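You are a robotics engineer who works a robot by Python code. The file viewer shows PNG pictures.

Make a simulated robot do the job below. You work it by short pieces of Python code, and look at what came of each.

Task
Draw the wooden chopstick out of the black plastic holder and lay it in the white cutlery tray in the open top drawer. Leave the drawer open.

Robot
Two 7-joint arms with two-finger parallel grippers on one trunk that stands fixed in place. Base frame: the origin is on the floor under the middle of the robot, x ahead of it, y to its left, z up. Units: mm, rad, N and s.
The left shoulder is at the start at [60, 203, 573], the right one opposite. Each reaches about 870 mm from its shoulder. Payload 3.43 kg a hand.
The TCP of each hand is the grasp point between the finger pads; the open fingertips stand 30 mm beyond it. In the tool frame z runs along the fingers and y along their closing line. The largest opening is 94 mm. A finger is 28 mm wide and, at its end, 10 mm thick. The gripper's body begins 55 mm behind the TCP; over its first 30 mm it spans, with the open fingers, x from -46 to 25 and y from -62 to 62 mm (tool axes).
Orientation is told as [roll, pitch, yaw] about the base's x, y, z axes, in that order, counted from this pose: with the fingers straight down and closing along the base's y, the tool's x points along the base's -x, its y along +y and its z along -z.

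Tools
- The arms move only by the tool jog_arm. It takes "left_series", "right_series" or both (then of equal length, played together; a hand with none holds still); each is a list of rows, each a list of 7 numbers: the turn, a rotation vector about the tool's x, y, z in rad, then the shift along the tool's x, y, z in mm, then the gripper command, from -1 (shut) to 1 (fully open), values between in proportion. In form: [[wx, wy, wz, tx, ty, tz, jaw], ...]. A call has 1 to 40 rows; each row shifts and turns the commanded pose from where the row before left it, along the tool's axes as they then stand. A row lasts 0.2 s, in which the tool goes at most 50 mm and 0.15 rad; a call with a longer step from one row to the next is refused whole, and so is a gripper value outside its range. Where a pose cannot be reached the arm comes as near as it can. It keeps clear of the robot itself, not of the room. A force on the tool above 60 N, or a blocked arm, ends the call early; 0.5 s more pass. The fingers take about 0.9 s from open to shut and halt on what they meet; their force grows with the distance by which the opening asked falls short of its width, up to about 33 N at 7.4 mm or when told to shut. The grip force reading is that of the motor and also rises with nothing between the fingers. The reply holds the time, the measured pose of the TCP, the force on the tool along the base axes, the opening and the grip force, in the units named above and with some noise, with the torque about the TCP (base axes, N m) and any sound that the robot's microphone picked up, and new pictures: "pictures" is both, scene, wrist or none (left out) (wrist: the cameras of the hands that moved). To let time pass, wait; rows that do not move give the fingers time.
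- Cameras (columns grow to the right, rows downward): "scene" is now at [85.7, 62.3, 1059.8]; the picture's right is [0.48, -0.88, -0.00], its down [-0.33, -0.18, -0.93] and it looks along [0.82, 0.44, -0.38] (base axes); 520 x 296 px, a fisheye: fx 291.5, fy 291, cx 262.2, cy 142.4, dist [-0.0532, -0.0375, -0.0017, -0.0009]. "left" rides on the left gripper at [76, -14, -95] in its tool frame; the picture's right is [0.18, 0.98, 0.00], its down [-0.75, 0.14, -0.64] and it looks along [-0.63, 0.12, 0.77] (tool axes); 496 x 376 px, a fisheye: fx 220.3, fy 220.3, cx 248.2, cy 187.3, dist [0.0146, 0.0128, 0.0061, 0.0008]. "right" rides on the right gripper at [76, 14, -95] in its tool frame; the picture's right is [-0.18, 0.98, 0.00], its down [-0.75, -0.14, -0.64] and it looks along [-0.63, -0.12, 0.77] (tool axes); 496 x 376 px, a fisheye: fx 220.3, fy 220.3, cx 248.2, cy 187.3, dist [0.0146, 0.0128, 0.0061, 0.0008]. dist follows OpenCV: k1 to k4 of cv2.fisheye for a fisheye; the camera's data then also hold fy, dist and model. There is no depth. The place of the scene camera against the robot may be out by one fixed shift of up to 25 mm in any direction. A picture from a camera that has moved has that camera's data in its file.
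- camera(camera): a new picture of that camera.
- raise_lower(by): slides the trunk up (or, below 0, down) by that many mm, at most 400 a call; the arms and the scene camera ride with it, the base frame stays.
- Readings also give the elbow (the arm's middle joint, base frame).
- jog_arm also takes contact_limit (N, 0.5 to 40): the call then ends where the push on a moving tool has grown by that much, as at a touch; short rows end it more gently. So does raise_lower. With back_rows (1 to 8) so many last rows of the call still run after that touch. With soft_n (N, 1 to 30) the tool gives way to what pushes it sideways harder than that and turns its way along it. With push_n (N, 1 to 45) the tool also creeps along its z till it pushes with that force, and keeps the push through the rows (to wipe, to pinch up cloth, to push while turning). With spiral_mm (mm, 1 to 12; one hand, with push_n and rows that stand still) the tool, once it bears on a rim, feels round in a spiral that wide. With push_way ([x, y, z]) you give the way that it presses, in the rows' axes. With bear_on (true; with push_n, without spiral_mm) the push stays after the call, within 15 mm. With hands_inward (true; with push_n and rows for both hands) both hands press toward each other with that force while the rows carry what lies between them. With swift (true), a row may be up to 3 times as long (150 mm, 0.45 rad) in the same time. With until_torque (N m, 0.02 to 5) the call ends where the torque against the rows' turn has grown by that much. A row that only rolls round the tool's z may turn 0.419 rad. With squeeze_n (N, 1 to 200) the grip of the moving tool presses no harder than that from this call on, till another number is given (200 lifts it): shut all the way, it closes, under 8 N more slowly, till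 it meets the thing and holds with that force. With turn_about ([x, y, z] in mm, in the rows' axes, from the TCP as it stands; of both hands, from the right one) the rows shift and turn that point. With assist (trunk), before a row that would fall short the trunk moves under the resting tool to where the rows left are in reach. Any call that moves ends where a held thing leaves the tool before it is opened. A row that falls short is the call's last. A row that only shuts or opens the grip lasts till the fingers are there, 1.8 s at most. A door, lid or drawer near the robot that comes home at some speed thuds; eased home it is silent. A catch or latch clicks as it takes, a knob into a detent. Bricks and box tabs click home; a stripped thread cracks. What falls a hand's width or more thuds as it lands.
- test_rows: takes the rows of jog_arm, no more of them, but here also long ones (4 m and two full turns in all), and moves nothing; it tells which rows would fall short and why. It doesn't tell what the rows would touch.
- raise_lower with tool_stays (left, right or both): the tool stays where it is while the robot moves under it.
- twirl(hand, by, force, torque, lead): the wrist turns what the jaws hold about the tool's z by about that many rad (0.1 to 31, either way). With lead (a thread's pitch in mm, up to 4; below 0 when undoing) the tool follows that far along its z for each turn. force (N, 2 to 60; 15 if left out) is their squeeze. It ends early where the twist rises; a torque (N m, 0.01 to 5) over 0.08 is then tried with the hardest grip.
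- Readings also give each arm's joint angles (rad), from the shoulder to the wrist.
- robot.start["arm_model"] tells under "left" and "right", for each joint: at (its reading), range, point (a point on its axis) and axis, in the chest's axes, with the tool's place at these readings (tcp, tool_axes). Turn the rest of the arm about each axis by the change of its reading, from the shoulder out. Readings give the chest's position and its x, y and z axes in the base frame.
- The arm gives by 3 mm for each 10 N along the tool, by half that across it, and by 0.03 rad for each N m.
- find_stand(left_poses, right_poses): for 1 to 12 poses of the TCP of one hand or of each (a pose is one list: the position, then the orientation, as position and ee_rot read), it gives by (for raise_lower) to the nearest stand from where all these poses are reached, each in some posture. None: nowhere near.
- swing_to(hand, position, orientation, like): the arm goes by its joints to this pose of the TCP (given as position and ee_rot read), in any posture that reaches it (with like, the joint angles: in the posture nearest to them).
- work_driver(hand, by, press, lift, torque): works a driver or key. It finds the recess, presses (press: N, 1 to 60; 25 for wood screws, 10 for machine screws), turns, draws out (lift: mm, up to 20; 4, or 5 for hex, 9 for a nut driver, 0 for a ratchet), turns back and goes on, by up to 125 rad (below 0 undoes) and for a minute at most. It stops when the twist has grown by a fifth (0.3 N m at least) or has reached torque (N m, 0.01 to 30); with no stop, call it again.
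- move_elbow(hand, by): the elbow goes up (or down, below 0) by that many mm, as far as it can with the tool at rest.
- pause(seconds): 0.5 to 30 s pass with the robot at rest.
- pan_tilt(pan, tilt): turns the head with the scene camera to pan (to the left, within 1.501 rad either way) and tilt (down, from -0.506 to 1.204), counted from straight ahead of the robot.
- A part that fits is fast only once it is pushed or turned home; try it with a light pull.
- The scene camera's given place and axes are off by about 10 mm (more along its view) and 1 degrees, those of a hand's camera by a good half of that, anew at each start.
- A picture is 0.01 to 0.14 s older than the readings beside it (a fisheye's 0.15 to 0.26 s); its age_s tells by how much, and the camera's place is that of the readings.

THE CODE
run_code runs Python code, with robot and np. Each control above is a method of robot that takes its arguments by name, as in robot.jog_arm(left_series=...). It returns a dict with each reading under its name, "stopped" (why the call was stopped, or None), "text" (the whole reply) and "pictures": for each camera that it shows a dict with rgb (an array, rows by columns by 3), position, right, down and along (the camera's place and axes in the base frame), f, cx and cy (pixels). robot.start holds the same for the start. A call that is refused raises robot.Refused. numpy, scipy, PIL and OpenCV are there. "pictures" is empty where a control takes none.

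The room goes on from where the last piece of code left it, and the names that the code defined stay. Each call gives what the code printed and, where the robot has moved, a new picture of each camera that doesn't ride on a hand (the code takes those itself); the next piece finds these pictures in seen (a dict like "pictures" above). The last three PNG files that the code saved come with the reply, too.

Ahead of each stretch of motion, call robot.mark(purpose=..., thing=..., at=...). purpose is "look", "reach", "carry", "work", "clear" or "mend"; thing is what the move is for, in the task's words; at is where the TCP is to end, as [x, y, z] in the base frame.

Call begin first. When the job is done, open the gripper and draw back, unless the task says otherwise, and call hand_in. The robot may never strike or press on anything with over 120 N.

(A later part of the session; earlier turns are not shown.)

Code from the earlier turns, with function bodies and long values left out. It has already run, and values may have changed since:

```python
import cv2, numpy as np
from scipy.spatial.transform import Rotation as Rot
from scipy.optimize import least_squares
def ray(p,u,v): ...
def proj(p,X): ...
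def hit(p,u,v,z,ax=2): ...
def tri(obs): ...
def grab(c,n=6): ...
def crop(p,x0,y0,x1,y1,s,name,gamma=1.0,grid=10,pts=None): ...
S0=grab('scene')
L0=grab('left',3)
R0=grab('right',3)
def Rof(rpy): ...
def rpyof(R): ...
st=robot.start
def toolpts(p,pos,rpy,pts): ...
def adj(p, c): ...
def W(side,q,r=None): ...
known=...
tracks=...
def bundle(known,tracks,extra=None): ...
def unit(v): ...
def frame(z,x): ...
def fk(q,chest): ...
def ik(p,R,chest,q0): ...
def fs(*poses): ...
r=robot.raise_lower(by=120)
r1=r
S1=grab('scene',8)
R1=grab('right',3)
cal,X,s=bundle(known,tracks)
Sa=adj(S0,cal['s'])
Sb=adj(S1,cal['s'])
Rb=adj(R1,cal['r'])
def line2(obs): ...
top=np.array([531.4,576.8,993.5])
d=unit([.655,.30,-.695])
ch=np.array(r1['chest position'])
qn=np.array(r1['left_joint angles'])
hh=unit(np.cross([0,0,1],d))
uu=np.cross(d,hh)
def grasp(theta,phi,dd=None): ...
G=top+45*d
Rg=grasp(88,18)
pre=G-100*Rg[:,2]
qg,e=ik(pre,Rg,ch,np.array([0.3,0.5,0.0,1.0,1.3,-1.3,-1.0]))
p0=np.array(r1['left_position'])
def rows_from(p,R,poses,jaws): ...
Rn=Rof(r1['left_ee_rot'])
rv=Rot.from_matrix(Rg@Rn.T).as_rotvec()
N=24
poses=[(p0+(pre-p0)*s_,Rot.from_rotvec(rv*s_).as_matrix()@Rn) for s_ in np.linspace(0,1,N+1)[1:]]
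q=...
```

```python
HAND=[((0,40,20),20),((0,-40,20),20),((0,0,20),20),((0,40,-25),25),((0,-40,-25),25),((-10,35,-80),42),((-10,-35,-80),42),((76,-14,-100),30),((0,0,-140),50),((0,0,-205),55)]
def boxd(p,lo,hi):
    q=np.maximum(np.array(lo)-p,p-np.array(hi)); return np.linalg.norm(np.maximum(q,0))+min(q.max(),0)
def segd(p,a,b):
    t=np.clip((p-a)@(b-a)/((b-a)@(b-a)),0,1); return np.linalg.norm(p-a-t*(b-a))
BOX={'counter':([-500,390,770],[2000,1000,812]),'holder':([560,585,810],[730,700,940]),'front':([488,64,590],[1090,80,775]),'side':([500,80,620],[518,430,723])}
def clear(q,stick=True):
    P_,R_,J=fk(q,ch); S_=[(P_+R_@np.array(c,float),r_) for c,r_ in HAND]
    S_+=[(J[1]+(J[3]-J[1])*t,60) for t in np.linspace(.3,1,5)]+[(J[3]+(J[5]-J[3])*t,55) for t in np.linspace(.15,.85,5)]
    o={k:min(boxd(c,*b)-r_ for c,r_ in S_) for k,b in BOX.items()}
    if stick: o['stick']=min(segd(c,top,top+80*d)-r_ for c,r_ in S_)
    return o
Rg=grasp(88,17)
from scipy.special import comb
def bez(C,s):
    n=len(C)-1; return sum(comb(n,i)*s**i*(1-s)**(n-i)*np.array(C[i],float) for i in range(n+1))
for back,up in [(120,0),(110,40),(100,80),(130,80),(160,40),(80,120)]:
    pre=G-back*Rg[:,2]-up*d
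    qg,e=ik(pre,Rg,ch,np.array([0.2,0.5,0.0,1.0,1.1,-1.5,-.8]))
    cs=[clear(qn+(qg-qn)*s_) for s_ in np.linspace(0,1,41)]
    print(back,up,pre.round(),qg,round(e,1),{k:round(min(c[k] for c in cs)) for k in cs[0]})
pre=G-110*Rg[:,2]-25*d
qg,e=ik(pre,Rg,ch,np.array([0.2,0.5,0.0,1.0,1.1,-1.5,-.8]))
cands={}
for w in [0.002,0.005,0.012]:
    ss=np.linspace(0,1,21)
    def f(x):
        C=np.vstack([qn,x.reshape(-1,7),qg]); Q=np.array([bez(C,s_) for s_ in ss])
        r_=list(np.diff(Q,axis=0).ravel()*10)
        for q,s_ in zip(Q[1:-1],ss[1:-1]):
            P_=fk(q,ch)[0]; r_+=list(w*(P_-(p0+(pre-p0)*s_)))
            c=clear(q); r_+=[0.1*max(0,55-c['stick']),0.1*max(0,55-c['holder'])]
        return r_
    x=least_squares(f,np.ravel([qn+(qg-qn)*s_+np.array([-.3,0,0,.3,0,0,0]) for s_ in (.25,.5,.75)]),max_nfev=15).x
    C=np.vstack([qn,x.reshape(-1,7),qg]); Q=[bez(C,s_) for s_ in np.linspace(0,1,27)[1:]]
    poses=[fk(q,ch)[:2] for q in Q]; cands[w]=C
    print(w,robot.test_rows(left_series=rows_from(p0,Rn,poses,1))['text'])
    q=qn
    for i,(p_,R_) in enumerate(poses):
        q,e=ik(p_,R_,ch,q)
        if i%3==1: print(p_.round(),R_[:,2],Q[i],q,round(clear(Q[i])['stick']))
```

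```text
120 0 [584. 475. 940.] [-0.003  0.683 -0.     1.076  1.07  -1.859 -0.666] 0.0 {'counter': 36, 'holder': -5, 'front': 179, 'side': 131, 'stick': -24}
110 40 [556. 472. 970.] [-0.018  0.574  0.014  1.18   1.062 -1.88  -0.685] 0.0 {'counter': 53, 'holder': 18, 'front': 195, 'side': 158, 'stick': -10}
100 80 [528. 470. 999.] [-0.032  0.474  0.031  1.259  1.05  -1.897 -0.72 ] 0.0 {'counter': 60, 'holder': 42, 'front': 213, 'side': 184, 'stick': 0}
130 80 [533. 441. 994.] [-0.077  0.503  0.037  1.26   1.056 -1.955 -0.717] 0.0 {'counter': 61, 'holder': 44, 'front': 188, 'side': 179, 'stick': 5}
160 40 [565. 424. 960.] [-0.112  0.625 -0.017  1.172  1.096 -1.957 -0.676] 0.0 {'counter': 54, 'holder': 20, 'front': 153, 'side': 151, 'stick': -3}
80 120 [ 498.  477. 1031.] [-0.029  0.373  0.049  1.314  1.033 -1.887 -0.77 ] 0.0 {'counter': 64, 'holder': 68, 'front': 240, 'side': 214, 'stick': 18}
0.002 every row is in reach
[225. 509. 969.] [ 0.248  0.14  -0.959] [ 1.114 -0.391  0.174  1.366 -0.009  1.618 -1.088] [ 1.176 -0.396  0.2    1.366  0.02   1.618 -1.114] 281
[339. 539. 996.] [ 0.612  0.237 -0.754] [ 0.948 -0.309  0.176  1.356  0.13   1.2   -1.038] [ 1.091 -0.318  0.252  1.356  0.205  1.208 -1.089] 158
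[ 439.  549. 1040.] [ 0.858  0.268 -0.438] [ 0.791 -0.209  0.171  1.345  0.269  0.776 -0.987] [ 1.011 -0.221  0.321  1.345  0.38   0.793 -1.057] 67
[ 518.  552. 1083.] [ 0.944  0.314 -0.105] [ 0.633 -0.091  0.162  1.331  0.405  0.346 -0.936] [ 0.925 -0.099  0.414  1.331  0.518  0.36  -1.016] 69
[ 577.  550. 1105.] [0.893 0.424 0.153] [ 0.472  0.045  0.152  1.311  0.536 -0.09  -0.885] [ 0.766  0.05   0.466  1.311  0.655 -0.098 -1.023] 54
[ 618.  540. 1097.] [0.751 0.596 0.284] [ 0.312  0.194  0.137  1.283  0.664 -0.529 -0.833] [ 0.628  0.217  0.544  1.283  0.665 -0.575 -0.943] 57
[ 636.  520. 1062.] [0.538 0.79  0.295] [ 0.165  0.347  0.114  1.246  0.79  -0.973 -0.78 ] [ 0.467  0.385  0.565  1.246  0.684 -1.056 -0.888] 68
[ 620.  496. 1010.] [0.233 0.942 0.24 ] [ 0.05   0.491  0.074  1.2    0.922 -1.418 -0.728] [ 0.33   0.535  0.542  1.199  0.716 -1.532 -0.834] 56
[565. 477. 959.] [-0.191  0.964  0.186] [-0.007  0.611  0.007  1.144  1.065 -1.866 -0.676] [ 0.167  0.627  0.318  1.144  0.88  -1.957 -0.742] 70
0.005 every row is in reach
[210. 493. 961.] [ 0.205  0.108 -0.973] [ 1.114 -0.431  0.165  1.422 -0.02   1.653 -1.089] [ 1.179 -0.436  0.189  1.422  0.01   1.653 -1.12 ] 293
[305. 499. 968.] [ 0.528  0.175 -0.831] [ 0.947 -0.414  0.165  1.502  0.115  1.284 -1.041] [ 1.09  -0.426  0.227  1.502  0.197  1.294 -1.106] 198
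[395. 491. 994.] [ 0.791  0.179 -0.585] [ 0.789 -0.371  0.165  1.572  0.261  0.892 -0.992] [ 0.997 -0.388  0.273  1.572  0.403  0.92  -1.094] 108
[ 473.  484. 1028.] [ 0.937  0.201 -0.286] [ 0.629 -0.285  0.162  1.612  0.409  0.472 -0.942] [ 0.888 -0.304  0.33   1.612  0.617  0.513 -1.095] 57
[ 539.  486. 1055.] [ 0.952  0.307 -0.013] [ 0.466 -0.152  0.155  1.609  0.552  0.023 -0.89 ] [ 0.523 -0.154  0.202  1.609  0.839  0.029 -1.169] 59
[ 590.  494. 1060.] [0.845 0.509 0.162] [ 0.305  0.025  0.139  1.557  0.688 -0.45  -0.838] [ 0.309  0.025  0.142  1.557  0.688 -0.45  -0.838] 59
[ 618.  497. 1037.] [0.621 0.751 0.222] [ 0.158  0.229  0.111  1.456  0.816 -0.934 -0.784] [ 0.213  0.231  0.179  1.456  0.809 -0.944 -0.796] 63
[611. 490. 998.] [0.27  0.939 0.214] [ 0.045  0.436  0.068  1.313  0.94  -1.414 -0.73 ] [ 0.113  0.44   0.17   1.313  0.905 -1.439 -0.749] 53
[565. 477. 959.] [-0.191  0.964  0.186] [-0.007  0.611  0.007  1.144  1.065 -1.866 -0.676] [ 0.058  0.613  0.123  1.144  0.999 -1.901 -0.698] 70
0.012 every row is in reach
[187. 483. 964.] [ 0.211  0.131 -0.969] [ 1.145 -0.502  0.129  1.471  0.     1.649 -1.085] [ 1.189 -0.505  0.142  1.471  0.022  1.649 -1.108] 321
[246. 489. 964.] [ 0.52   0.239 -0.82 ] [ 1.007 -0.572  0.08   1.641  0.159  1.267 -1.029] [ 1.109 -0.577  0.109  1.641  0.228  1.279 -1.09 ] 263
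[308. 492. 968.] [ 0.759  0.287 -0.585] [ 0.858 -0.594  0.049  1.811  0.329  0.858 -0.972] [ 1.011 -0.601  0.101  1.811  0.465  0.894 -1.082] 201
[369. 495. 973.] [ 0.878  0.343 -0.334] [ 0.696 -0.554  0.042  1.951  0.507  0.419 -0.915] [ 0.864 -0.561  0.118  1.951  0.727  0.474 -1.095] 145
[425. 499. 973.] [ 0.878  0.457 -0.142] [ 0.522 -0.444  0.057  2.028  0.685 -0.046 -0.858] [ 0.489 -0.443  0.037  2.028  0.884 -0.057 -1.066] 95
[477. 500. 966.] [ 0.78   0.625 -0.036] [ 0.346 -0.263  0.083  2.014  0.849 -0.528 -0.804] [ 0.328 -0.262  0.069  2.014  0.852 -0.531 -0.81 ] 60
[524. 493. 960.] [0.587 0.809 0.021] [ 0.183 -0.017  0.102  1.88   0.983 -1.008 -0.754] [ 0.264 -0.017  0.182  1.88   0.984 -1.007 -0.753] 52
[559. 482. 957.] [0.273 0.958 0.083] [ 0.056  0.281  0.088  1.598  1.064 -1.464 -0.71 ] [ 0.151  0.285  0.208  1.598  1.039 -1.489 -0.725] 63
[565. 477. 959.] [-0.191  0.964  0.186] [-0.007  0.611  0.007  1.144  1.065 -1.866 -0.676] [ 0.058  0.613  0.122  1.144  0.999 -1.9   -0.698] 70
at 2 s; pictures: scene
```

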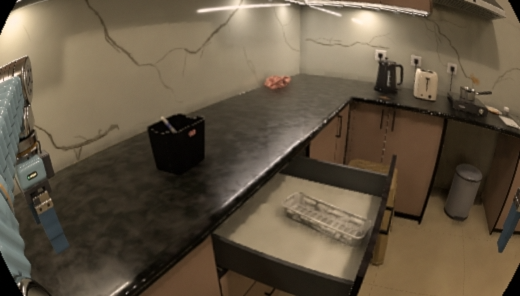

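```python
tc=np.array([797,235.]); ta=unit([827.5-767,372-98,0]); tn=np.array([ta[1],-ta[0],0])
def place(theta,tilt,dirn):
    dirn=unit(dirn); n=unit(np.cross(dirn,[0,0,1])); n*=np.sign(n[0]); dn=np.cross(dirn,n); dn*=-np.sign(dn[2])
    t,a=np.radians([theta,tilt]); return frame(np.sin(t)*(n*np.sin(a)+dn*np.cos(a))+np.cos(t)*dirn,dirn)
def plan(qa,qb,w,extra=None,ref=None):
    pa,pb=fk(qa,ch)[0],fk(qb,ch)[0]; ss=np.linspace(0,1,21)
    def f(x):
        C=np.vstack([qa,x.reshape(-1,7),qb]); Q=np.array([bez(C,s_) for s_ in ss])
        r_=list(np.diff(Q,axis=0).ravel()*10)
        for q,s_ in zip(Q[1:-1],ss[1:-1]):
            P_=fk(q,ch)[0]; r_+=list(w*(P_-(pa+(pb-pa)*s_ if ref is None else ref(s_))))
            if extra: r_+=extra(q)
        return r_
    x=least_squares(f,np.ravel([qa+(qb-qa)*s_ for s_ in (.25,.5,.75)]),max_nfev=20).x
    return np.vstack([qa,x.reshape(-1,7),qb])
C=cands[0.012]
poses=[fk(bez(C,s_),ch)[:2] for s_ in np.linspace(0,1,14)[1:]]
pg=G-20*Rg[:,2]; pout=pg-100*d+[0,0,80]
poses+=[(pg,Rg),(pout,Rg)]
qo,e=ik(pout,Rg,ch,qg); print(qo,e)
for tilt in [25,30,35]:
    Rp=place(88,tilt,ta); Gp=np.r_[tc,645]-78*ta; pp=Gp-20*Rp[:,2]; pab=pp+[-40,-5,190]
    qa,e=ik(pab,Rp,ch,np.array([-.3,.7,-.3,1,0,1.1,-1.7])); qp,e2=ik(pp,Rp,ch,qa)
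    C2=plan(qo,qa,0.01)
    ps=poses+[fk(bez(C2,s_),ch)[:2] for s_ in np.linspace(0,1,15)[1:]]+[((pab+pp)/2,Rp),(pp,Rp)]
    J=fk(qp,ch)[2]
    print(tilt,qa,qp,round(e2,1),np.linalg.norm(J[5]-J[1]).round(),clear(qp),robot.test_rows(left_series=rows_from(p0,Rn,ps,1))['text'])
for s_ in np.linspace(0,1,11):
    P_,R_,J=fk(bez(C2,s_),ch); print(P_.round(),(P_+R_@[205,0,27]).round(),R_[:,2],bez(C2,s_))
```

```text
[-0.003  0.434 -0.017  0.919  1.015 -1.638 -1.014] 0.0009323007595771756
25 [-0.3    0.998 -0.396  0.221  0.009  1.525 -1.709] [-0.257  1.048 -0.385  0.699  0.021  1.013 -1.737] 0.0 645.0 {'counter': np.float64(118.51111991190757), 'holder': np.float64(317.3824905632193), 'front': np.float64(25.90309453597743), 'side': np.float64(72.10565425173236), 'stick': np.float64(366.62357335302437)} every row is in reach
30 [-0.323  0.907 -0.336  0.411 -0.054  1.367 -1.697] [-0.261  0.955 -0.326  0.898 -0.044  0.816 -1.714] 0.0 626.0 {'counter': np.float64(117.53971087736167), 'holder': np.float64(316.5707899092482), 'front': np.float64(27.868702452094794), 'side': np.float64(80.30033581501425), 'stick': np.float64(357.7083644582589)} every row is in reach
35 [-0.378  0.753 -0.343  0.742 -0.081  1.108 -1.68 ] [-0.268  0.892 -0.315  1.048 -0.056  0.642 -1.711] 0.0 608.0 {'counter': np.float64(117.11735844404126), 'holder': np.float64(316.1585466878436), 'front': np.float64(29.802314733129123), 'side': np.float64(76.57921023244722), 'stick': np.float64(352.7067361442275)} every row is in reach
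[ 499.  541. 1108.] [630. 622. 969.] [-0.191  0.964  0.186] [-0.003  0.434 -0.017  0.919  1.015 -1.638 -1.014]
[ 555.  523. 1107.] [667. 589. 946.] [0.11  0.949 0.297] [-0.041  0.38  -0.056  1.094  0.95  -1.394 -1.081]
[ 605.  497. 1097.] [691. 557. 919.] [0.422 0.841 0.339] [-0.072  0.32  -0.101  1.243  0.866 -1.111 -1.147]
[ 647.  459. 1075.] [705. 525. 887.] [0.696 0.652 0.299] [-0.099  0.272 -0.147  1.352  0.766 -0.806 -1.214]
[ 679.  413. 1044.] [710. 495. 857.] [0.891 0.415 0.186] [-0.127  0.247 -0.192  1.409  0.654 -0.492 -1.28 ]
[ 700.  362. 1009.] [712. 469. 832.] [0.985 0.171 0.021] [-0.157  0.253 -0.232  1.408  0.535 -0.181 -1.347]
[712. 314. 973.] [716. 449. 816.] [ 0.984 -0.033 -0.173] [-0.192  0.294 -0.266  1.351  0.41   0.119 -1.413]
[719. 270. 939.] [726. 433. 812.] [ 0.914 -0.166 -0.371] [-0.232  0.37  -0.294  1.241  0.284  0.4   -1.48 ]
[725. 231. 909.] [743. 415. 817.] [ 0.804 -0.212 -0.555] [-0.277  0.477 -0.315  1.092  0.159  0.66  -1.546]
[729. 193. 880.] [765. 390. 827.] [ 0.684 -0.18  -0.707] [-0.326  0.609 -0.331  0.918  0.037  0.895 -1.613]
[729. 156. 851.] [784. 354. 835.] [ 0.567 -0.09  -0.819] [-0.378  0.753 -0.343  0.742 -0.081  1.108 -1.68 ]
at 2 s; pictures: scene
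```

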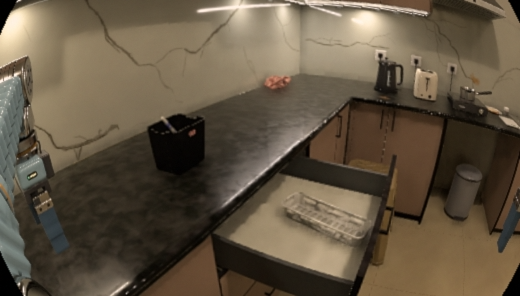

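```python
C=cands[0.012]
ss=np.linspace(0,1,27)[1:]
poses=[fk(bez(C,s_),ch)[:2] for s_ in ss]
jaws=np.interp(ss,[0,.65],[1,-0.15])
cmdp,cmdR=np.array(r1['left_position']),Rof(r1['left_ee_rot'])
rows=rows_from(cmdp,cmdR,poses,jaws)
print(np.linalg.norm(np.array(rows)[:,:3],axis=1).max(),np.linalg.norm(np.array(rows)[:,3:6],axis=1).max())
robot.mark(purpose="reach",thing="wooden chopstick",at=[float(v) for v in pg])
r=robot.jog_arm(left_series=rows[:18]); print(r['text']); r2=r
print(poses[17][0],rpyof(poses[17][1]),bez(C,ss[17]))
L2=grab('left',4); S2=grab('scene',4)
crop(L2,0,0,496,376,3,'a.png',0.8,20,pts=[proj(adj(L2,cal['l']),top+k*d) for k in (0,40,80)])
crop(S2,0,0,260,200,5,'b.png',0.8,20)
```

```text
0.18486490608159917 20.966033224531706
t: 6.7
left_position: [492.9, 501.2, 965.2]
left_ee_rot: [-1.537, -1.219, 2.3]
left_force: [-0.1, 0.4, 0.7]
left_moment: [0.0, 0.0, 0.0]
left_gripper_width: 40.1
left_gripper_force: 0.1
left_joint angles: [0.192, -0.195, 0.01, 1.976, 0.911, -0.7, -0.822]
left_elbow: [31.9, 311.6, 1017.7]
right_position: [424.1, -202.6, 976.9]
right_ee_rot: [-0.001, 0.001, 0.001]
right_force: [-0.5, 0.3, 0.3]
right_moment: [0.01, 0.0, 0.02]
right_gripper_width: 94.1
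right_gripper_force: 0.2
right_joint angles: [-0.948, 0.271, -0.745, 1.033, -0.175, 1.977, 0.15]
right_elbow: [148.9, -239.9, 1023.0]
left joints allow a turn about the tool's z of: [2.269, -4.014]
trunk travel left (down, up): [-248.0, 2.0]
chest position: [0.9, 0.8, 693.3]
chest axes: [[1.0, -0.0001, -0.0016], [0.0001, 1.0, -0.0005], [0.0016, 0.0005, 1.0]]
head pan, tilt: [0.496, 0.384]
[493.136 498.603 963.555] [-1.529 -1.218  2.289] [ 0.289 -0.187  0.091  1.984  0.898 -0.689 -0.787]
at 7 s; pictures: scene, a.png, b.png
```

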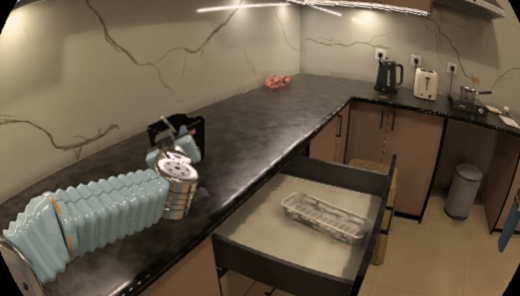

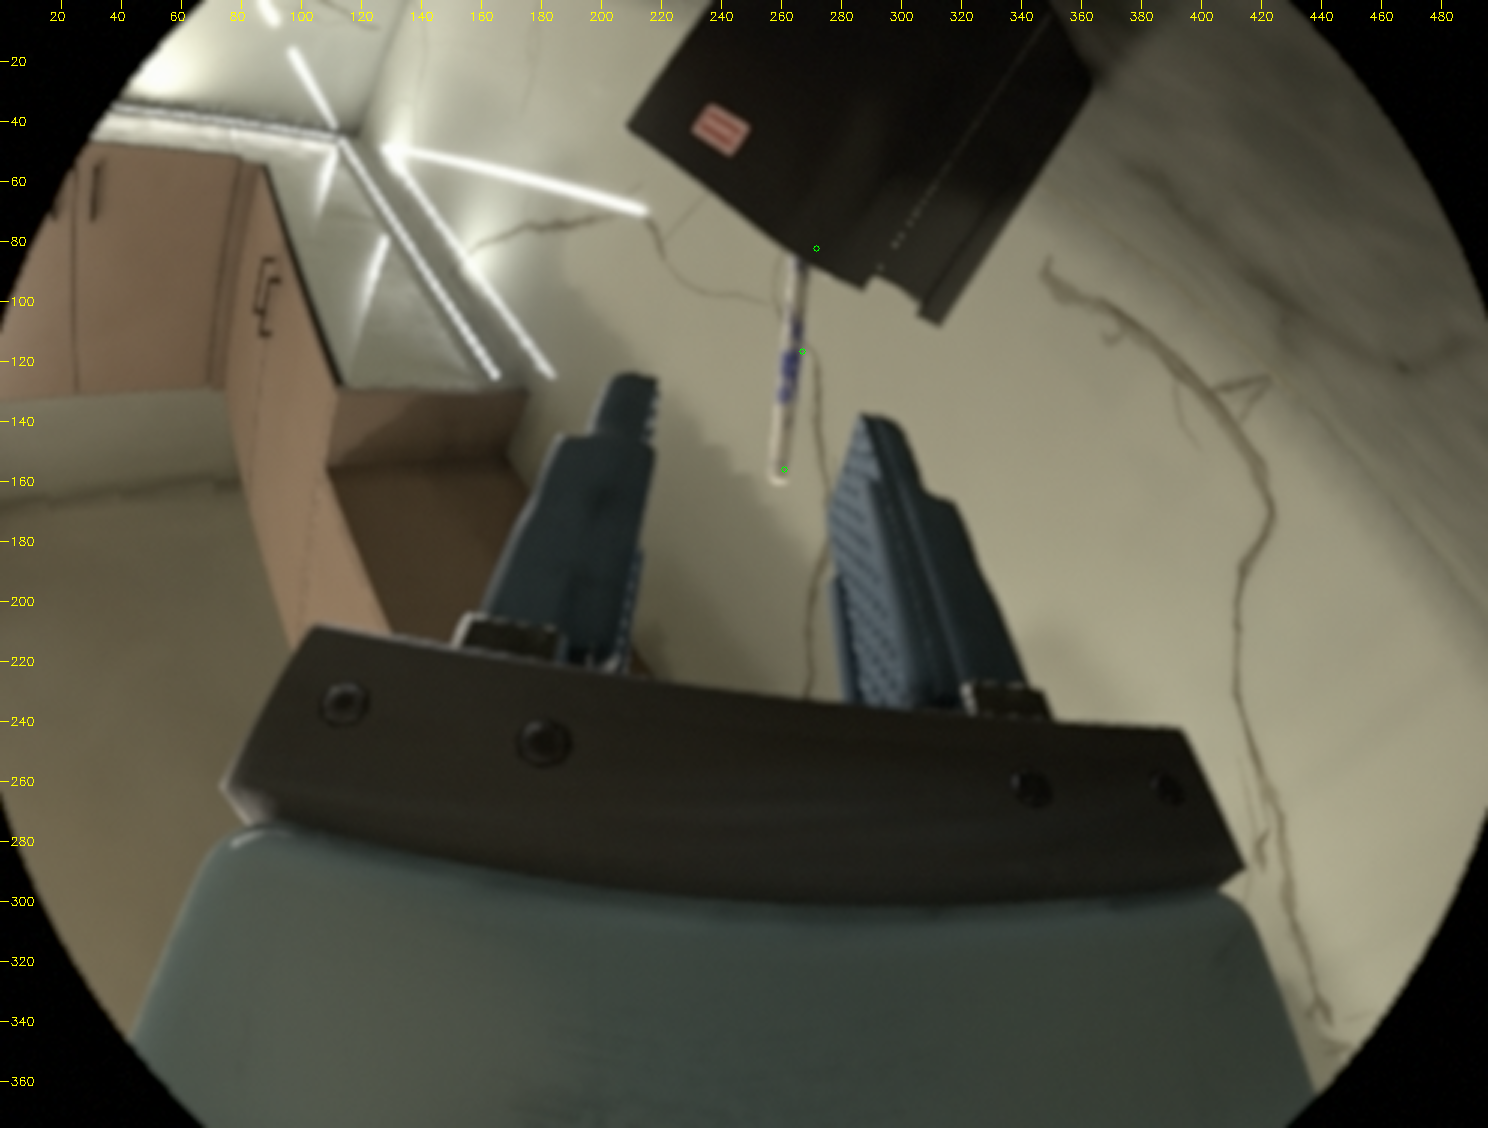

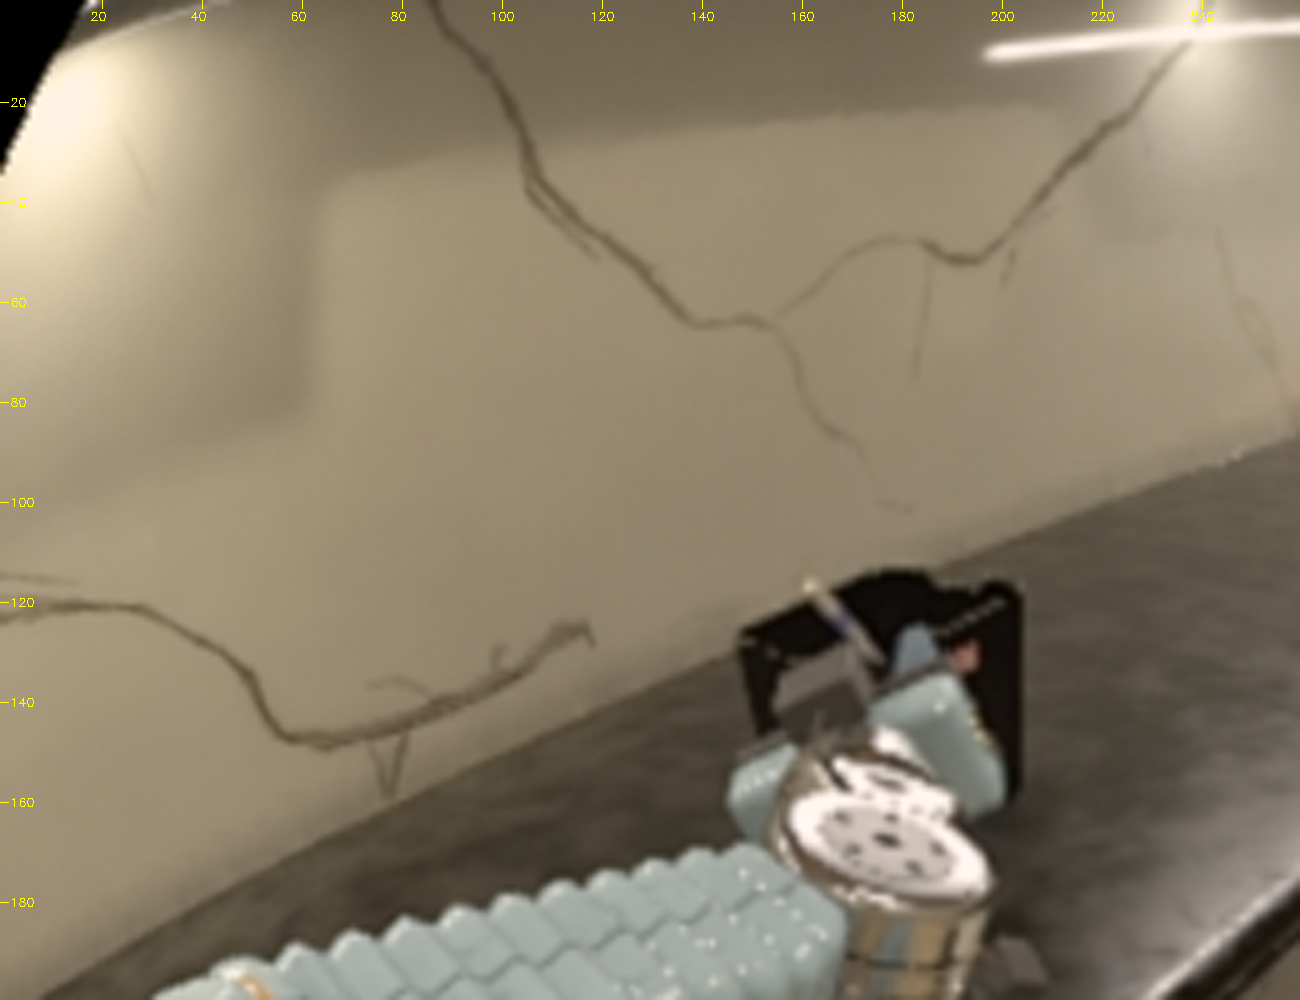

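```python
def cur(r): return np.array(r['left_position']),Rof(r['left_ee_rot'])
pc,Rc=cur(r2)
G=top+42*d
pre=G-80*Rg[:,2]-8*d
rv=Rot.from_matrix(Rg@Rc.T).as_rotvec(); N=9
poses=[(pc+(pre-pc)*s_,Rot.from_rotvec(rv*s_).as_matrix()@Rc) for s_ in np.linspace(0,1,N+1)[1:]]
q=np.array(r2['left_joint angles'])
for p_,R_ in poses:
    q,e=ik(p_,R_,ch,q); print(p_.round(),q,round(e,1),{k:round(v) for k,v in clear(q).items()})
rows=rows_from(pc,Rc,poses,-0.15)
t=robot.test_rows(left_series=rows)['text']; print(t)
if 'every row' in t:
    r=robot.jog_arm(left_series=rows); print(r['text']); r3=r
    print(pre,rpyof(Rg))
    L3=grab('left',4); S3=grab('scene',4)
    crop(L3,0,0,496,376,3,'a.png',0.8,20,pts=[proj(adj(L3,cal['l']),top+k*d) for k in (0,40,80)])
    crop(S3,120,80,320,220,6,'b.png',0.8,10)
    crop(L2,195,20,325,190,7,'c.png',0.8,10)
```

```text
[501. 502. 964.] [ 0.18  -0.115  0.036  1.954  0.909 -0.877 -0.762] 0.0 {'counter': 54, 'holder': 65, 'front': 289, 'side': 146, 'stick': 48}
[510. 503. 963.] [ 0.164 -0.037  0.057  1.913  0.924 -1.041 -0.727] 0.0 {'counter': 51, 'holder': 60, 'front': 267, 'side': 140, 'stick': 45}
[518. 504. 962.] [ 0.146  0.047  0.069  1.854  0.942 -1.194 -0.698] 0.0 {'counter': 48, 'holder': 55, 'front': 247, 'side': 137, 'stick': 43}
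[527. 505. 961.] [ 0.127  0.135  0.074  1.778  0.962 -1.332 -0.675] 0.0 {'counter': 47, 'holder': 51, 'front': 232, 'side': 137, 'stick': 41}
[535. 506. 960.] [ 0.109  0.225  0.072  1.684  0.982 -1.455 -0.658] 0.0 {'counter': 46, 'holder': 47, 'front': 222, 'side': 141, 'stick': 40}
[544. 507. 958.] [ 0.093  0.317  0.065  1.572  1.001 -1.564 -0.647] 0.0 {'counter': 46, 'holder': 44, 'front': 217, 'side': 146, 'stick': 39}
[552. 508. 957.] [ 0.08   0.413  0.055  1.44   1.019 -1.658 -0.645] 0.0 {'counter': 47, 'holder': 42, 'front': 214, 'side': 144, 'stick': 39}
[560. 509. 956.] [ 0.07   0.513  0.042  1.285  1.034 -1.739 -0.654] 0.0 {'counter': 48, 'holder': 40, 'front': 214, 'side': 146, 'stick': 39}
[569. 510. 955.] [ 0.063  0.624  0.026  1.097  1.044 -1.804 -0.68 ] 0.0 {'counter': 51, 'holder': 39, 'front': 217, 'side': 144, 'stick': 40}
every row is in reach
t: 9.1
left_position: [568.3, 507.7, 957.8]
left_ee_rot: [-1.832, -0.774, -2.761]
left_force: [0.4, 0.5, -0.1]
left_moment: [0.0, -0.01, -0.01]
left_gripper_width: 40.1
left_gripper_force: 0.1
left_joint angles: [0.066, 0.613, 0.047, 1.103, 1.031, -1.813, -0.686]
left_elbow: [286.9, 305.1, 932.2]
right_position: [423.8, -202.8, 977.1]
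right_ee_rot: [-0.001, 0.0, 0.001]
right_force: [0.4, 0.6, -0.6]
right_moment: [0.0, 0.03, 0.0]
right_gripper_width: 94.1
right_gripper_force: 0.0
right_joint angles: [-0.951, 0.267, -0.745, 1.035, -0.178, 1.977, 0.152]
right_elbow: [147.2, -237.1, 1024.2]
left joints allow a turn about the tool's z of: [2.269, -3.84]
trunk travel left (down, up): [-248.0, 2.0]
chest position: [2.5, -0.5, 692.8]
chest axes: [[1.0, 0.0, -0.0024], [0.0, 1.0, -0.0005], [0.0024, 0.0005, 1.0]]
head pan, tilt: [0.496, 0.384]
[568.903 509.881 955.009] [-1.835 -0.777 -2.759]
at 9 s; pictures: scene, a.png, b.png, c.png
```

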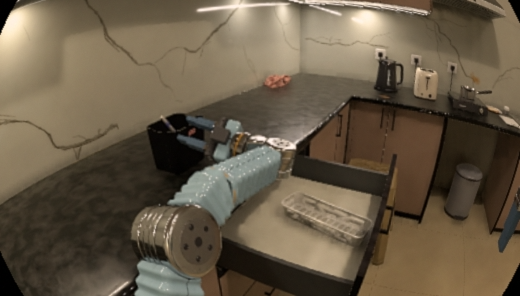

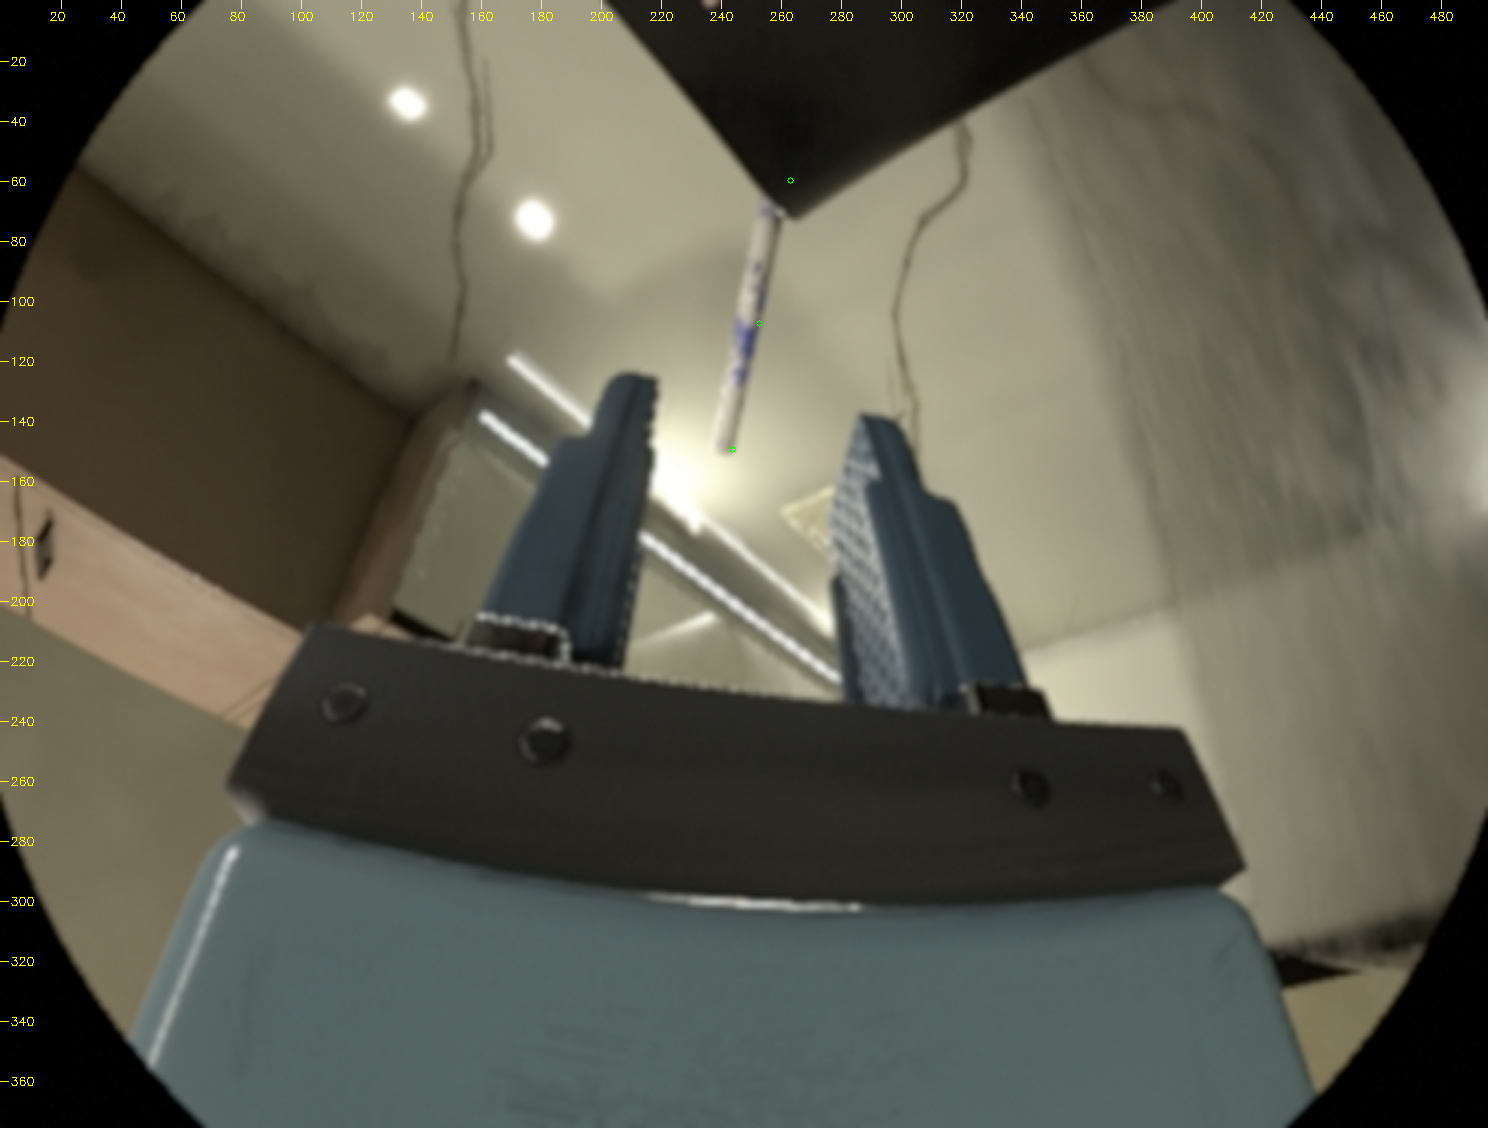

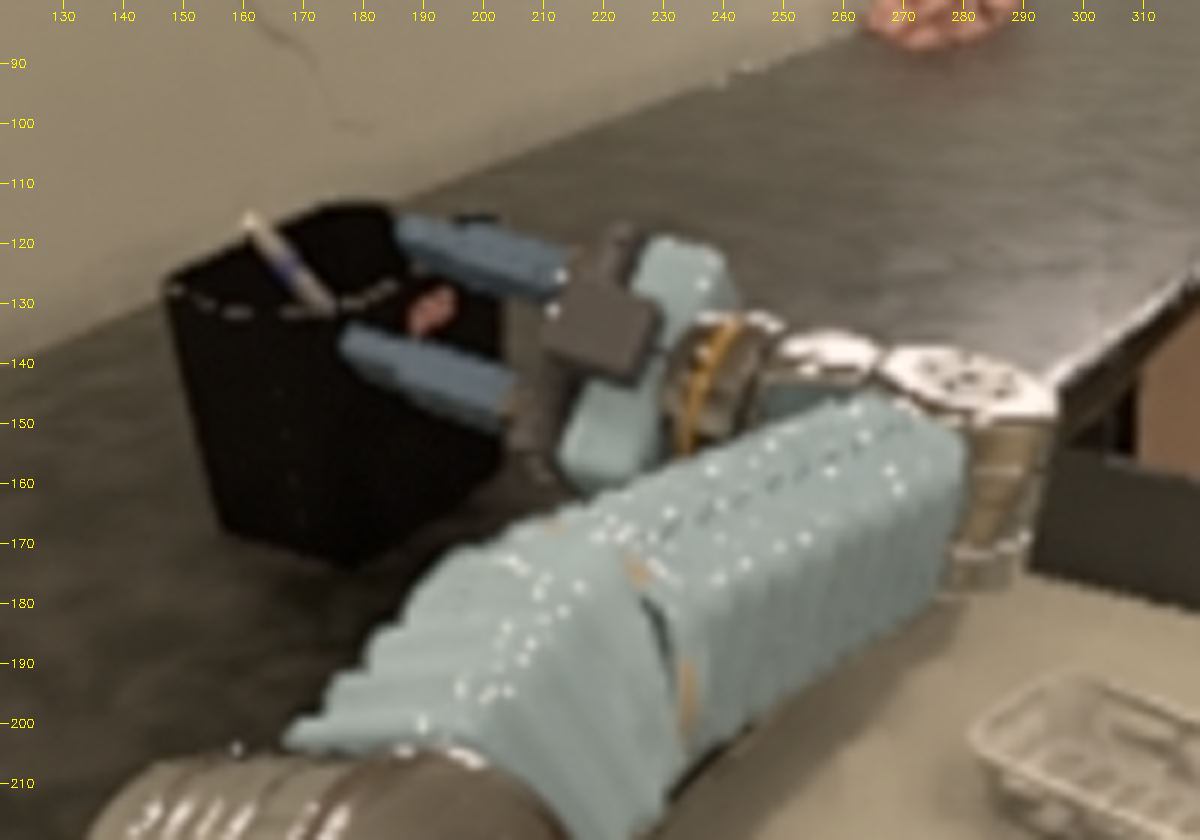

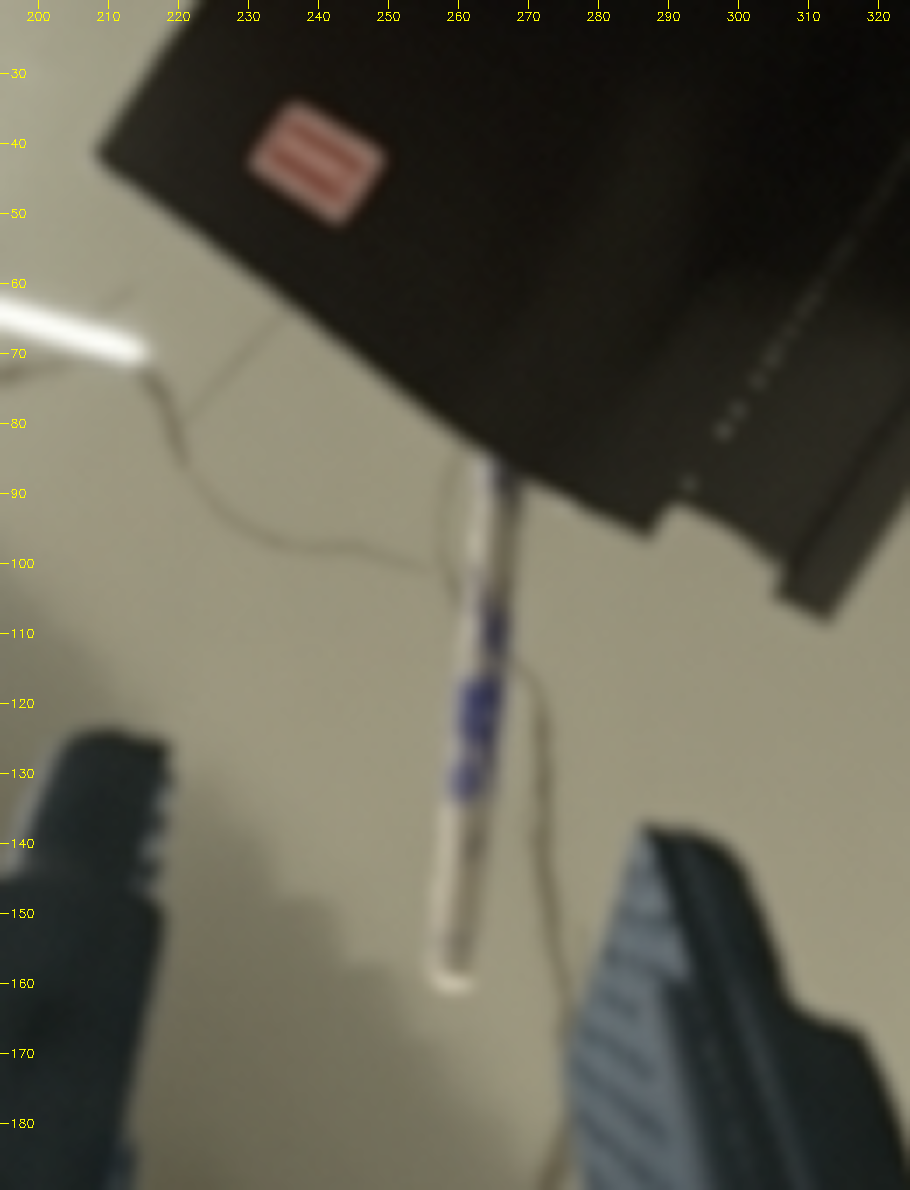

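```python
crop(L3,200,50,310,180,8,'a.png',1.3,10)
known+=[('l',L2,W('left',(14,-20,30),r2),(219,125.3),1.5),('l',L2,W('left',(14,20,30),r2),(286.3,137),1.5),('l',L2,W('left',(-14,20,30),r2),(275.5,170),1.5)]
tracks['top']=[('s',S0,157.8,67.0),('s',S1,161.7,117.1),('l',L2,259,160),('l',L3,240.8,150.5)]
tracks['blue']=[('s',S0,163.9,77.2),('s',S1,168.2,125),('l',L2,262.8,121.5),('l',L3,247.6,111.5)]
tracks['label']+=[('l',L2,239.8,42.8)]
tracks['crack']=[('s',S1,138.5,64.3),('l',L2,271.5,118)]
tracks['crack2']=[('s',S1,77.3,159.3),('l',L2,423,125)]
cal,X,s=bundle(known,tracks)
print(cal,X,np.round(s.fun,1))
Sa=adj(S0,cal['s']);Sb=adj(S1,cal['s']);La=adj(L2,cal['l']);Lb=adj(L3,cal['l'])
d2=line2([(Sa,(157.9,67.2),(168.9,84.8)),(Sb,(161.8,117.3),(172.7,130.3)),(La,(259,160),(265.6,90)),(Lb,(240.8,150),(255.3,72))])
d3=line2([(La,(259,160),(265.6,90)),(Lb,(240.8,150),(255.3,72))])
pc,Rc=cur(r3)
print(d2,d3,Rc.T@d2,Rc.T@d3,Rc.T@(X['top']-pc),tri([(La,259,160),(Lb,240.8,150.5)]))
print('base',tri([(Sa,151.5,129.5),(Sb,157.3,168.3)]),tri([(Sa,173.5,133.5),(Sb,178.5,174.5)]),tri([(Sa,200.7,120),(Sb,203.6,158)]))
print('rim',tri([(Sa,142.5,85),(Sb,147.3,127),(La,313,109)]),tri([(Sa,201.7,77.5),(Sb,204,117),(La,208,41.5)]))
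```

```text
{'s': array([  2.338, -11.412,   7.608,  -0.001,  -0.01 ,  -0.003]), 'l': array([-0.059,  2.744,  6.542, -0.002,  0.001, -0.004]), 'r': array([-3.741, -9.122, -4.331, -0.009,  0.004,  0.004])} {'fto': array([488.83 ,  66.488, 773.848]), 'fti': array([488.637,  79.769, 774.063]), 'fbo': array([488.946,  66.583, 592.583]), 'fbi': array([488.653,  79.949, 592.108]), 'tray': array([784.5  , 376.322, 674.868]), 'cloth': array([1810.888,  905.246,  844.53 ]), 'ffar': array([1092.796,   74.256,  783.424]), 'label': array([643.475, 589.766, 919.85 ]), 'top': array([531.389, 578.256, 996.558]), 'blue': array([557.831, 587.62 , 969.566]), 'crack': array([ 786.817,  997.897, 1087.228]), 'crack2': array([ 447.221, 1002.42 ,  815.177])} [ 0.2 -1.   0.5 -0.1 -0.9 -0.2 -0.   0.7  1.3 -0.3  0.1 -0.6 -0.9 -2.3
 -0.9 -1.3  0.6  0.5  0.1  0.2  0.1  0.2 -0.2 -0.1 -0.1 -0.2 -0.4  1.2
 -0.5  1.8 -0.7  1.  -2.   1.8 -0.  -0.6  0.7  0.6 -0.3 -0.7 -0.4  0.1
  2.7 -2.2  0.1 -2.4 -0.2 -0.7 -0.3  1.   0.6  0.   0.4  0.6  0.5 -0.6
 -0.6  0.1 -0.2 -0.6  0.4 -0.6  0.1 -0.7  0.1 -0.7 -0.7  0.3 -0.2  0.5
  0.2  0.  -0.3  0.4 -0.3  0.1  0.4  0.2  0.1  0.   0.  -0.1  0.1  1.1
  0.6  0.6 -0.2 -0.2 -0.2  0.3  0.1  0.3  0.8  0.  -0.1 -0.1 -0.7  0.3
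 -0.1 -0.   0.1  0.   0.1  0.1  0.1 -0.1  0.1  0.1 -0.3  0.4  0.1  0.2
  0.4 -0.3 -0.6  0.3  0.  -0.7 -0.1 -0.9  0.4 -0.7  0.1  0.3  0.  -0.
  0.   0.   0.  -0.   0.  -0.  -0.1 -0.1 -0.  -0.2]
[ 0.674  0.272 -0.687] [ 0.683  0.245 -0.688] [ 1.    -0.015  0.007] [ 1.    -0.021 -0.021] [-32.856  -0.876  82.235] (array([531.341, 578.196, 996.443]), [array([ 0.4, -0.3]), array([-0.4,  0.3])])
base (array([573.629, 679.762, 815.809]), [array([-0.,  0.]), array([ 0., -0.])]) (array([580.207, 596.467, 816.098]), [array([-0.2,  0. ]), array([ 0.1, -0. ])]) (array([694.349, 598.846, 819.375]), [array([-0.1,  0. ]), array([ 0.1, -0. ])])
rim (array([567.902, 691.051, 942.535]), [array([-0. , -0.1]), array([-0.2,  0.2]), array([-0.5, -0.1])]) (array([713.504, 601.682, 941.467]), [array([ 0.1, -0.6]), array([0. , 0.4]), array([ 0.3, -0.3])])
at 9 s; pictures: a.png
```

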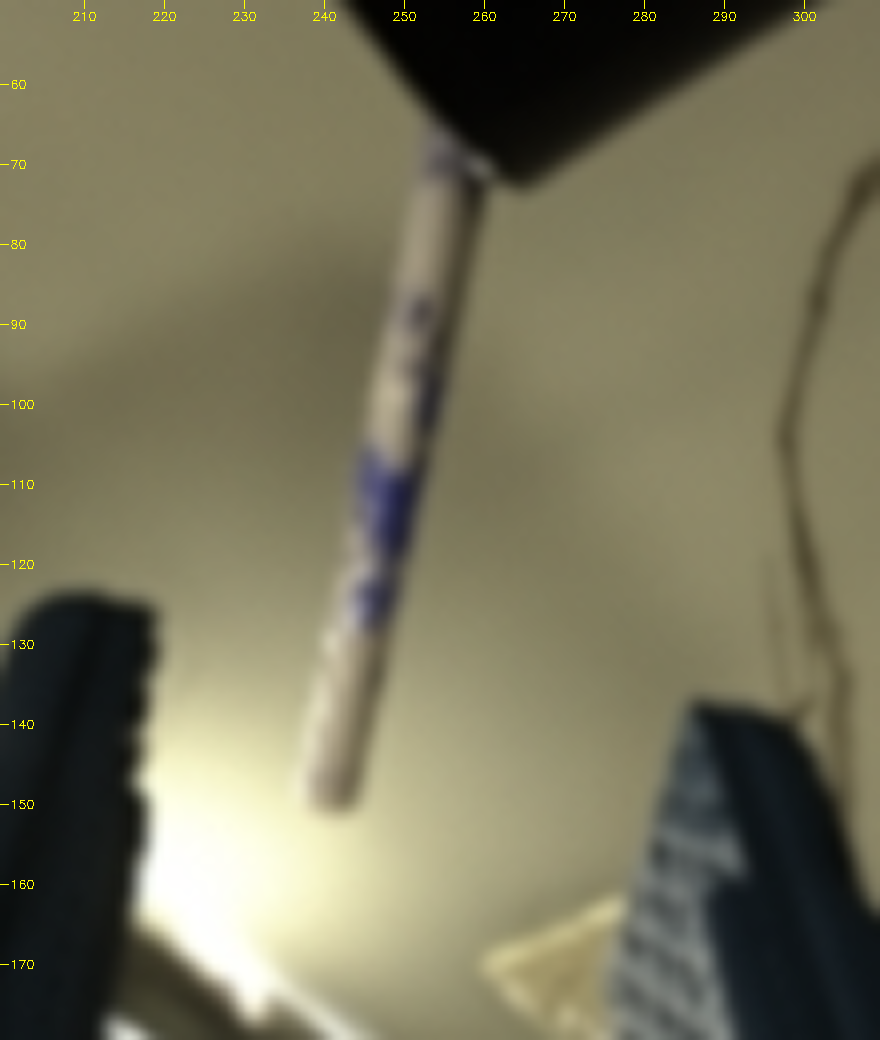

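```python
def mkknown(g,zt=30):
    return [('s',S0,W('left',(14,-57-g,zt)),(56.5,253.5),1.5),('s',S0,W('left',(-14,-57-g,zt)),(69,245.5),1.5),
('s',S0,W('right',(14,52+g,zt)),(500.5,252.5),1.5),('s',S0,W('right',(-14,57+g,zt)),(497,241.5),1.5),
('l',L0,W('left',(14,-47-g,zt)),(177,119),1.5),('l',L0,W('left',(-14,-47-g,zt)),(176.5,156),1.5),('l',L0,W('left',(14,47+g,zt)),(324,145),1.5),('l',L0,W('left',(-14,47+g,zt)),(311.5,177),1.5),
('r',R0,W('right',(14,-47-g,zt)),(181,163),1.5),('r',R0,W('right',(-14,-47-g,zt)),(193.3,191),1.5),('r',R0,W('right',(14,47+g,zt)),(320.3,140.3),1.5),('r',R0,W('right',(-14,47+g,zt)),(320.3,173),1.5),
('l',L2,W('left',(14,-20-g,zt),r2),(219,125.3),1.5),('l',L2,W('left',(14,20+g,zt),r2),(286.3,137),1.5),('l',L2,W('left',(-14,20+g,zt),r2),(275.5,170),1.5)]
for g in [0,1,2,3]:
    c_,X_,s_=bundle(mkknown(g),tracks)
    print(g,s_.cost,c_['l'],c_['s'],Rc.T@(X_['top']-pc),Rc.T@(X_['blue']-pc),np.round(s_.fun[26:34],1),np.round(s_.fun[42:48],1))
for rr,LL in [(st,L0),(r2,L2),(r3,L3)]:
    p_,R_=cur(rr); print(R_.T@(LL['position']-p_),R_.T@LL['along'],R_.T@LL['right'])
print(robot.camera(camera='left')['text'])
```

```text
0 30.67475198513999 [-0.059  2.744  6.542 -0.002  0.001 -0.004] [  2.338 -11.412   7.608  -0.001  -0.01   -0.003] [-32.856  -0.876  82.235] [ 6.055 -1.447 81.219] [-0.4  1.2 -0.5  1.8 -0.7  1.  -2.   1.8] [ 2.7 -2.2  0.1 -2.4 -0.2 -0.7]
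1 26.820519980513062 [-0.021  3.255  4.086 -0.002  0.001 -0.004] [  2.733 -11.216   7.875  -0.001  -0.011  -0.003] [-32.979  -0.787  82.319] [ 6.39  -1.391 81.434] [-0.7  1.3 -0.7  1.5 -0.7  1.1 -1.8  1.5] [ 1.9 -2.1  0.6 -2.1  0.4 -0.9]
2 26.281736254115714 [ 0.014  3.764  1.632 -0.002  0.001 -0.003] [  3.13  -11.026   8.14   -0.001  -0.012  -0.004] [-33.099  -0.693  82.402] [ 6.726 -1.331 81.65 ] [-0.9  1.5 -0.9  1.3 -0.7  1.2 -1.6  1.2] [ 1.1 -2.   1.1 -1.8  1.  -1. ]
3 28.86894913483723 [ 0.045  4.271 -0.818 -0.002  0.001 -0.002] [  3.527 -10.842   8.404  -0.001  -0.012  -0.004] [-33.218  -0.595  82.484] [ 7.062 -1.267 81.868] [-1.2  1.7 -1.1  1.  -0.7  1.3 -1.4  1. ] [ 0.3 -1.9  1.5 -1.6  1.5 -1.1]
[ 77.281 -14.377 -95.123] [-0.63   0.119  0.767] [0.186 0.983 0.001]
[ 75.166 -15.455 -97.92 ] [-0.631  0.116  0.767] [0.184 0.983 0.003]
[ 76.184 -13.894 -95.012] [-0.632  0.118  0.765] [0.185 0.983 0.001]
taken
at 9 s; pictures: none, as the robot has not moved
```

```python
known=mkknown(1.5); cal,X,s=bundle(known,tracks)
pg=pc+Rc@np.array([11,-1.5,62.5]); Rg=Rc@Rot.from_rotvec([0,0,-0.017]).as_matrix()
rv=Rot.from_matrix(Rg@Rc.T).as_rotvec()
poses=[(pc+(pg-pc)*s_,Rot.from_rotvec(rv*s_).as_matrix()@Rc) for s_ in [.15,.38,.6,.79,.93,1]]
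rows=rows_from(pc,Rc,poses,[-.25,-.35,-.45,-.45,-.45,-.45])
robot.mark(purpose="reach",thing="wooden chopstick",at=[float(v) for v in pg])
r=robot.jog_arm(left_series=rows); print(r['text']); r4=r; print(pg,rpyof(Rg))
L4=grab('left',4); S4=grab('scene',4)
top=X['top']; d=unit(d2+d3)
p4,R4=cur(r4); print(R4.T@(top-p4),R4.T@d)
crop(L4,160,20,350,240,5,'a.png',1.0,10,pts=[proj(adj(L4,cal['l']),top+k*d) for k in (0,40,70)])
crop(S4,130,90,230,180,10,'b.png',0.8,10)
```

```text
t: 10.8
left_position: [564.6, 570.9, 960.4]
left_ee_rot: [-1.836, -0.758, -2.767]
left_force: [-0.5, 0.2, -0.2]
left_moment: [0.0, -0.03, -0.02]
left_gripper_width: 26.0
left_gripper_force: 0.0
left_joint angles: [0.162, 0.616, 0.028, 1.016, 1.026, -1.672, -0.686]
left_elbow: [284.3, 327.4, 926.4]
right_position: [424.1, -202.6, 977.0]
right_ee_rot: [-0.001, 0.001, 0.001]
right_force: [0.5, -0.3, -0.1]
right_moment: [0.01, 0.02, 0.05]
right_gripper_width: 94.1
right_gripper_force: 0.0
right_joint angles: [-0.951, 0.267, -0.745, 1.035, -0.176, 1.979, 0.152]
right_elbow: [147.2, -237.1, 1024.2]
left joints allow a turn about the tool's z of: [2.269, -3.84]
trunk travel left (down, up): [-248.0, 2.0]
chest position: [2.6, -0.4, 692.8]
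chest axes: [[1.0, 0.0, -0.0025], [0.0, 1.0, -0.0006], [0.0025, 0.0006, 1.0]]
head pan, tilt: [0.496, 0.384]
[564.733 570.889 962.689] [-1.828 -0.758 -2.767]
[-45.534  -1.508  20.257] [ 1.    -0.001 -0.007]
at 11 s; pictures: scene, a.png, b.png
```

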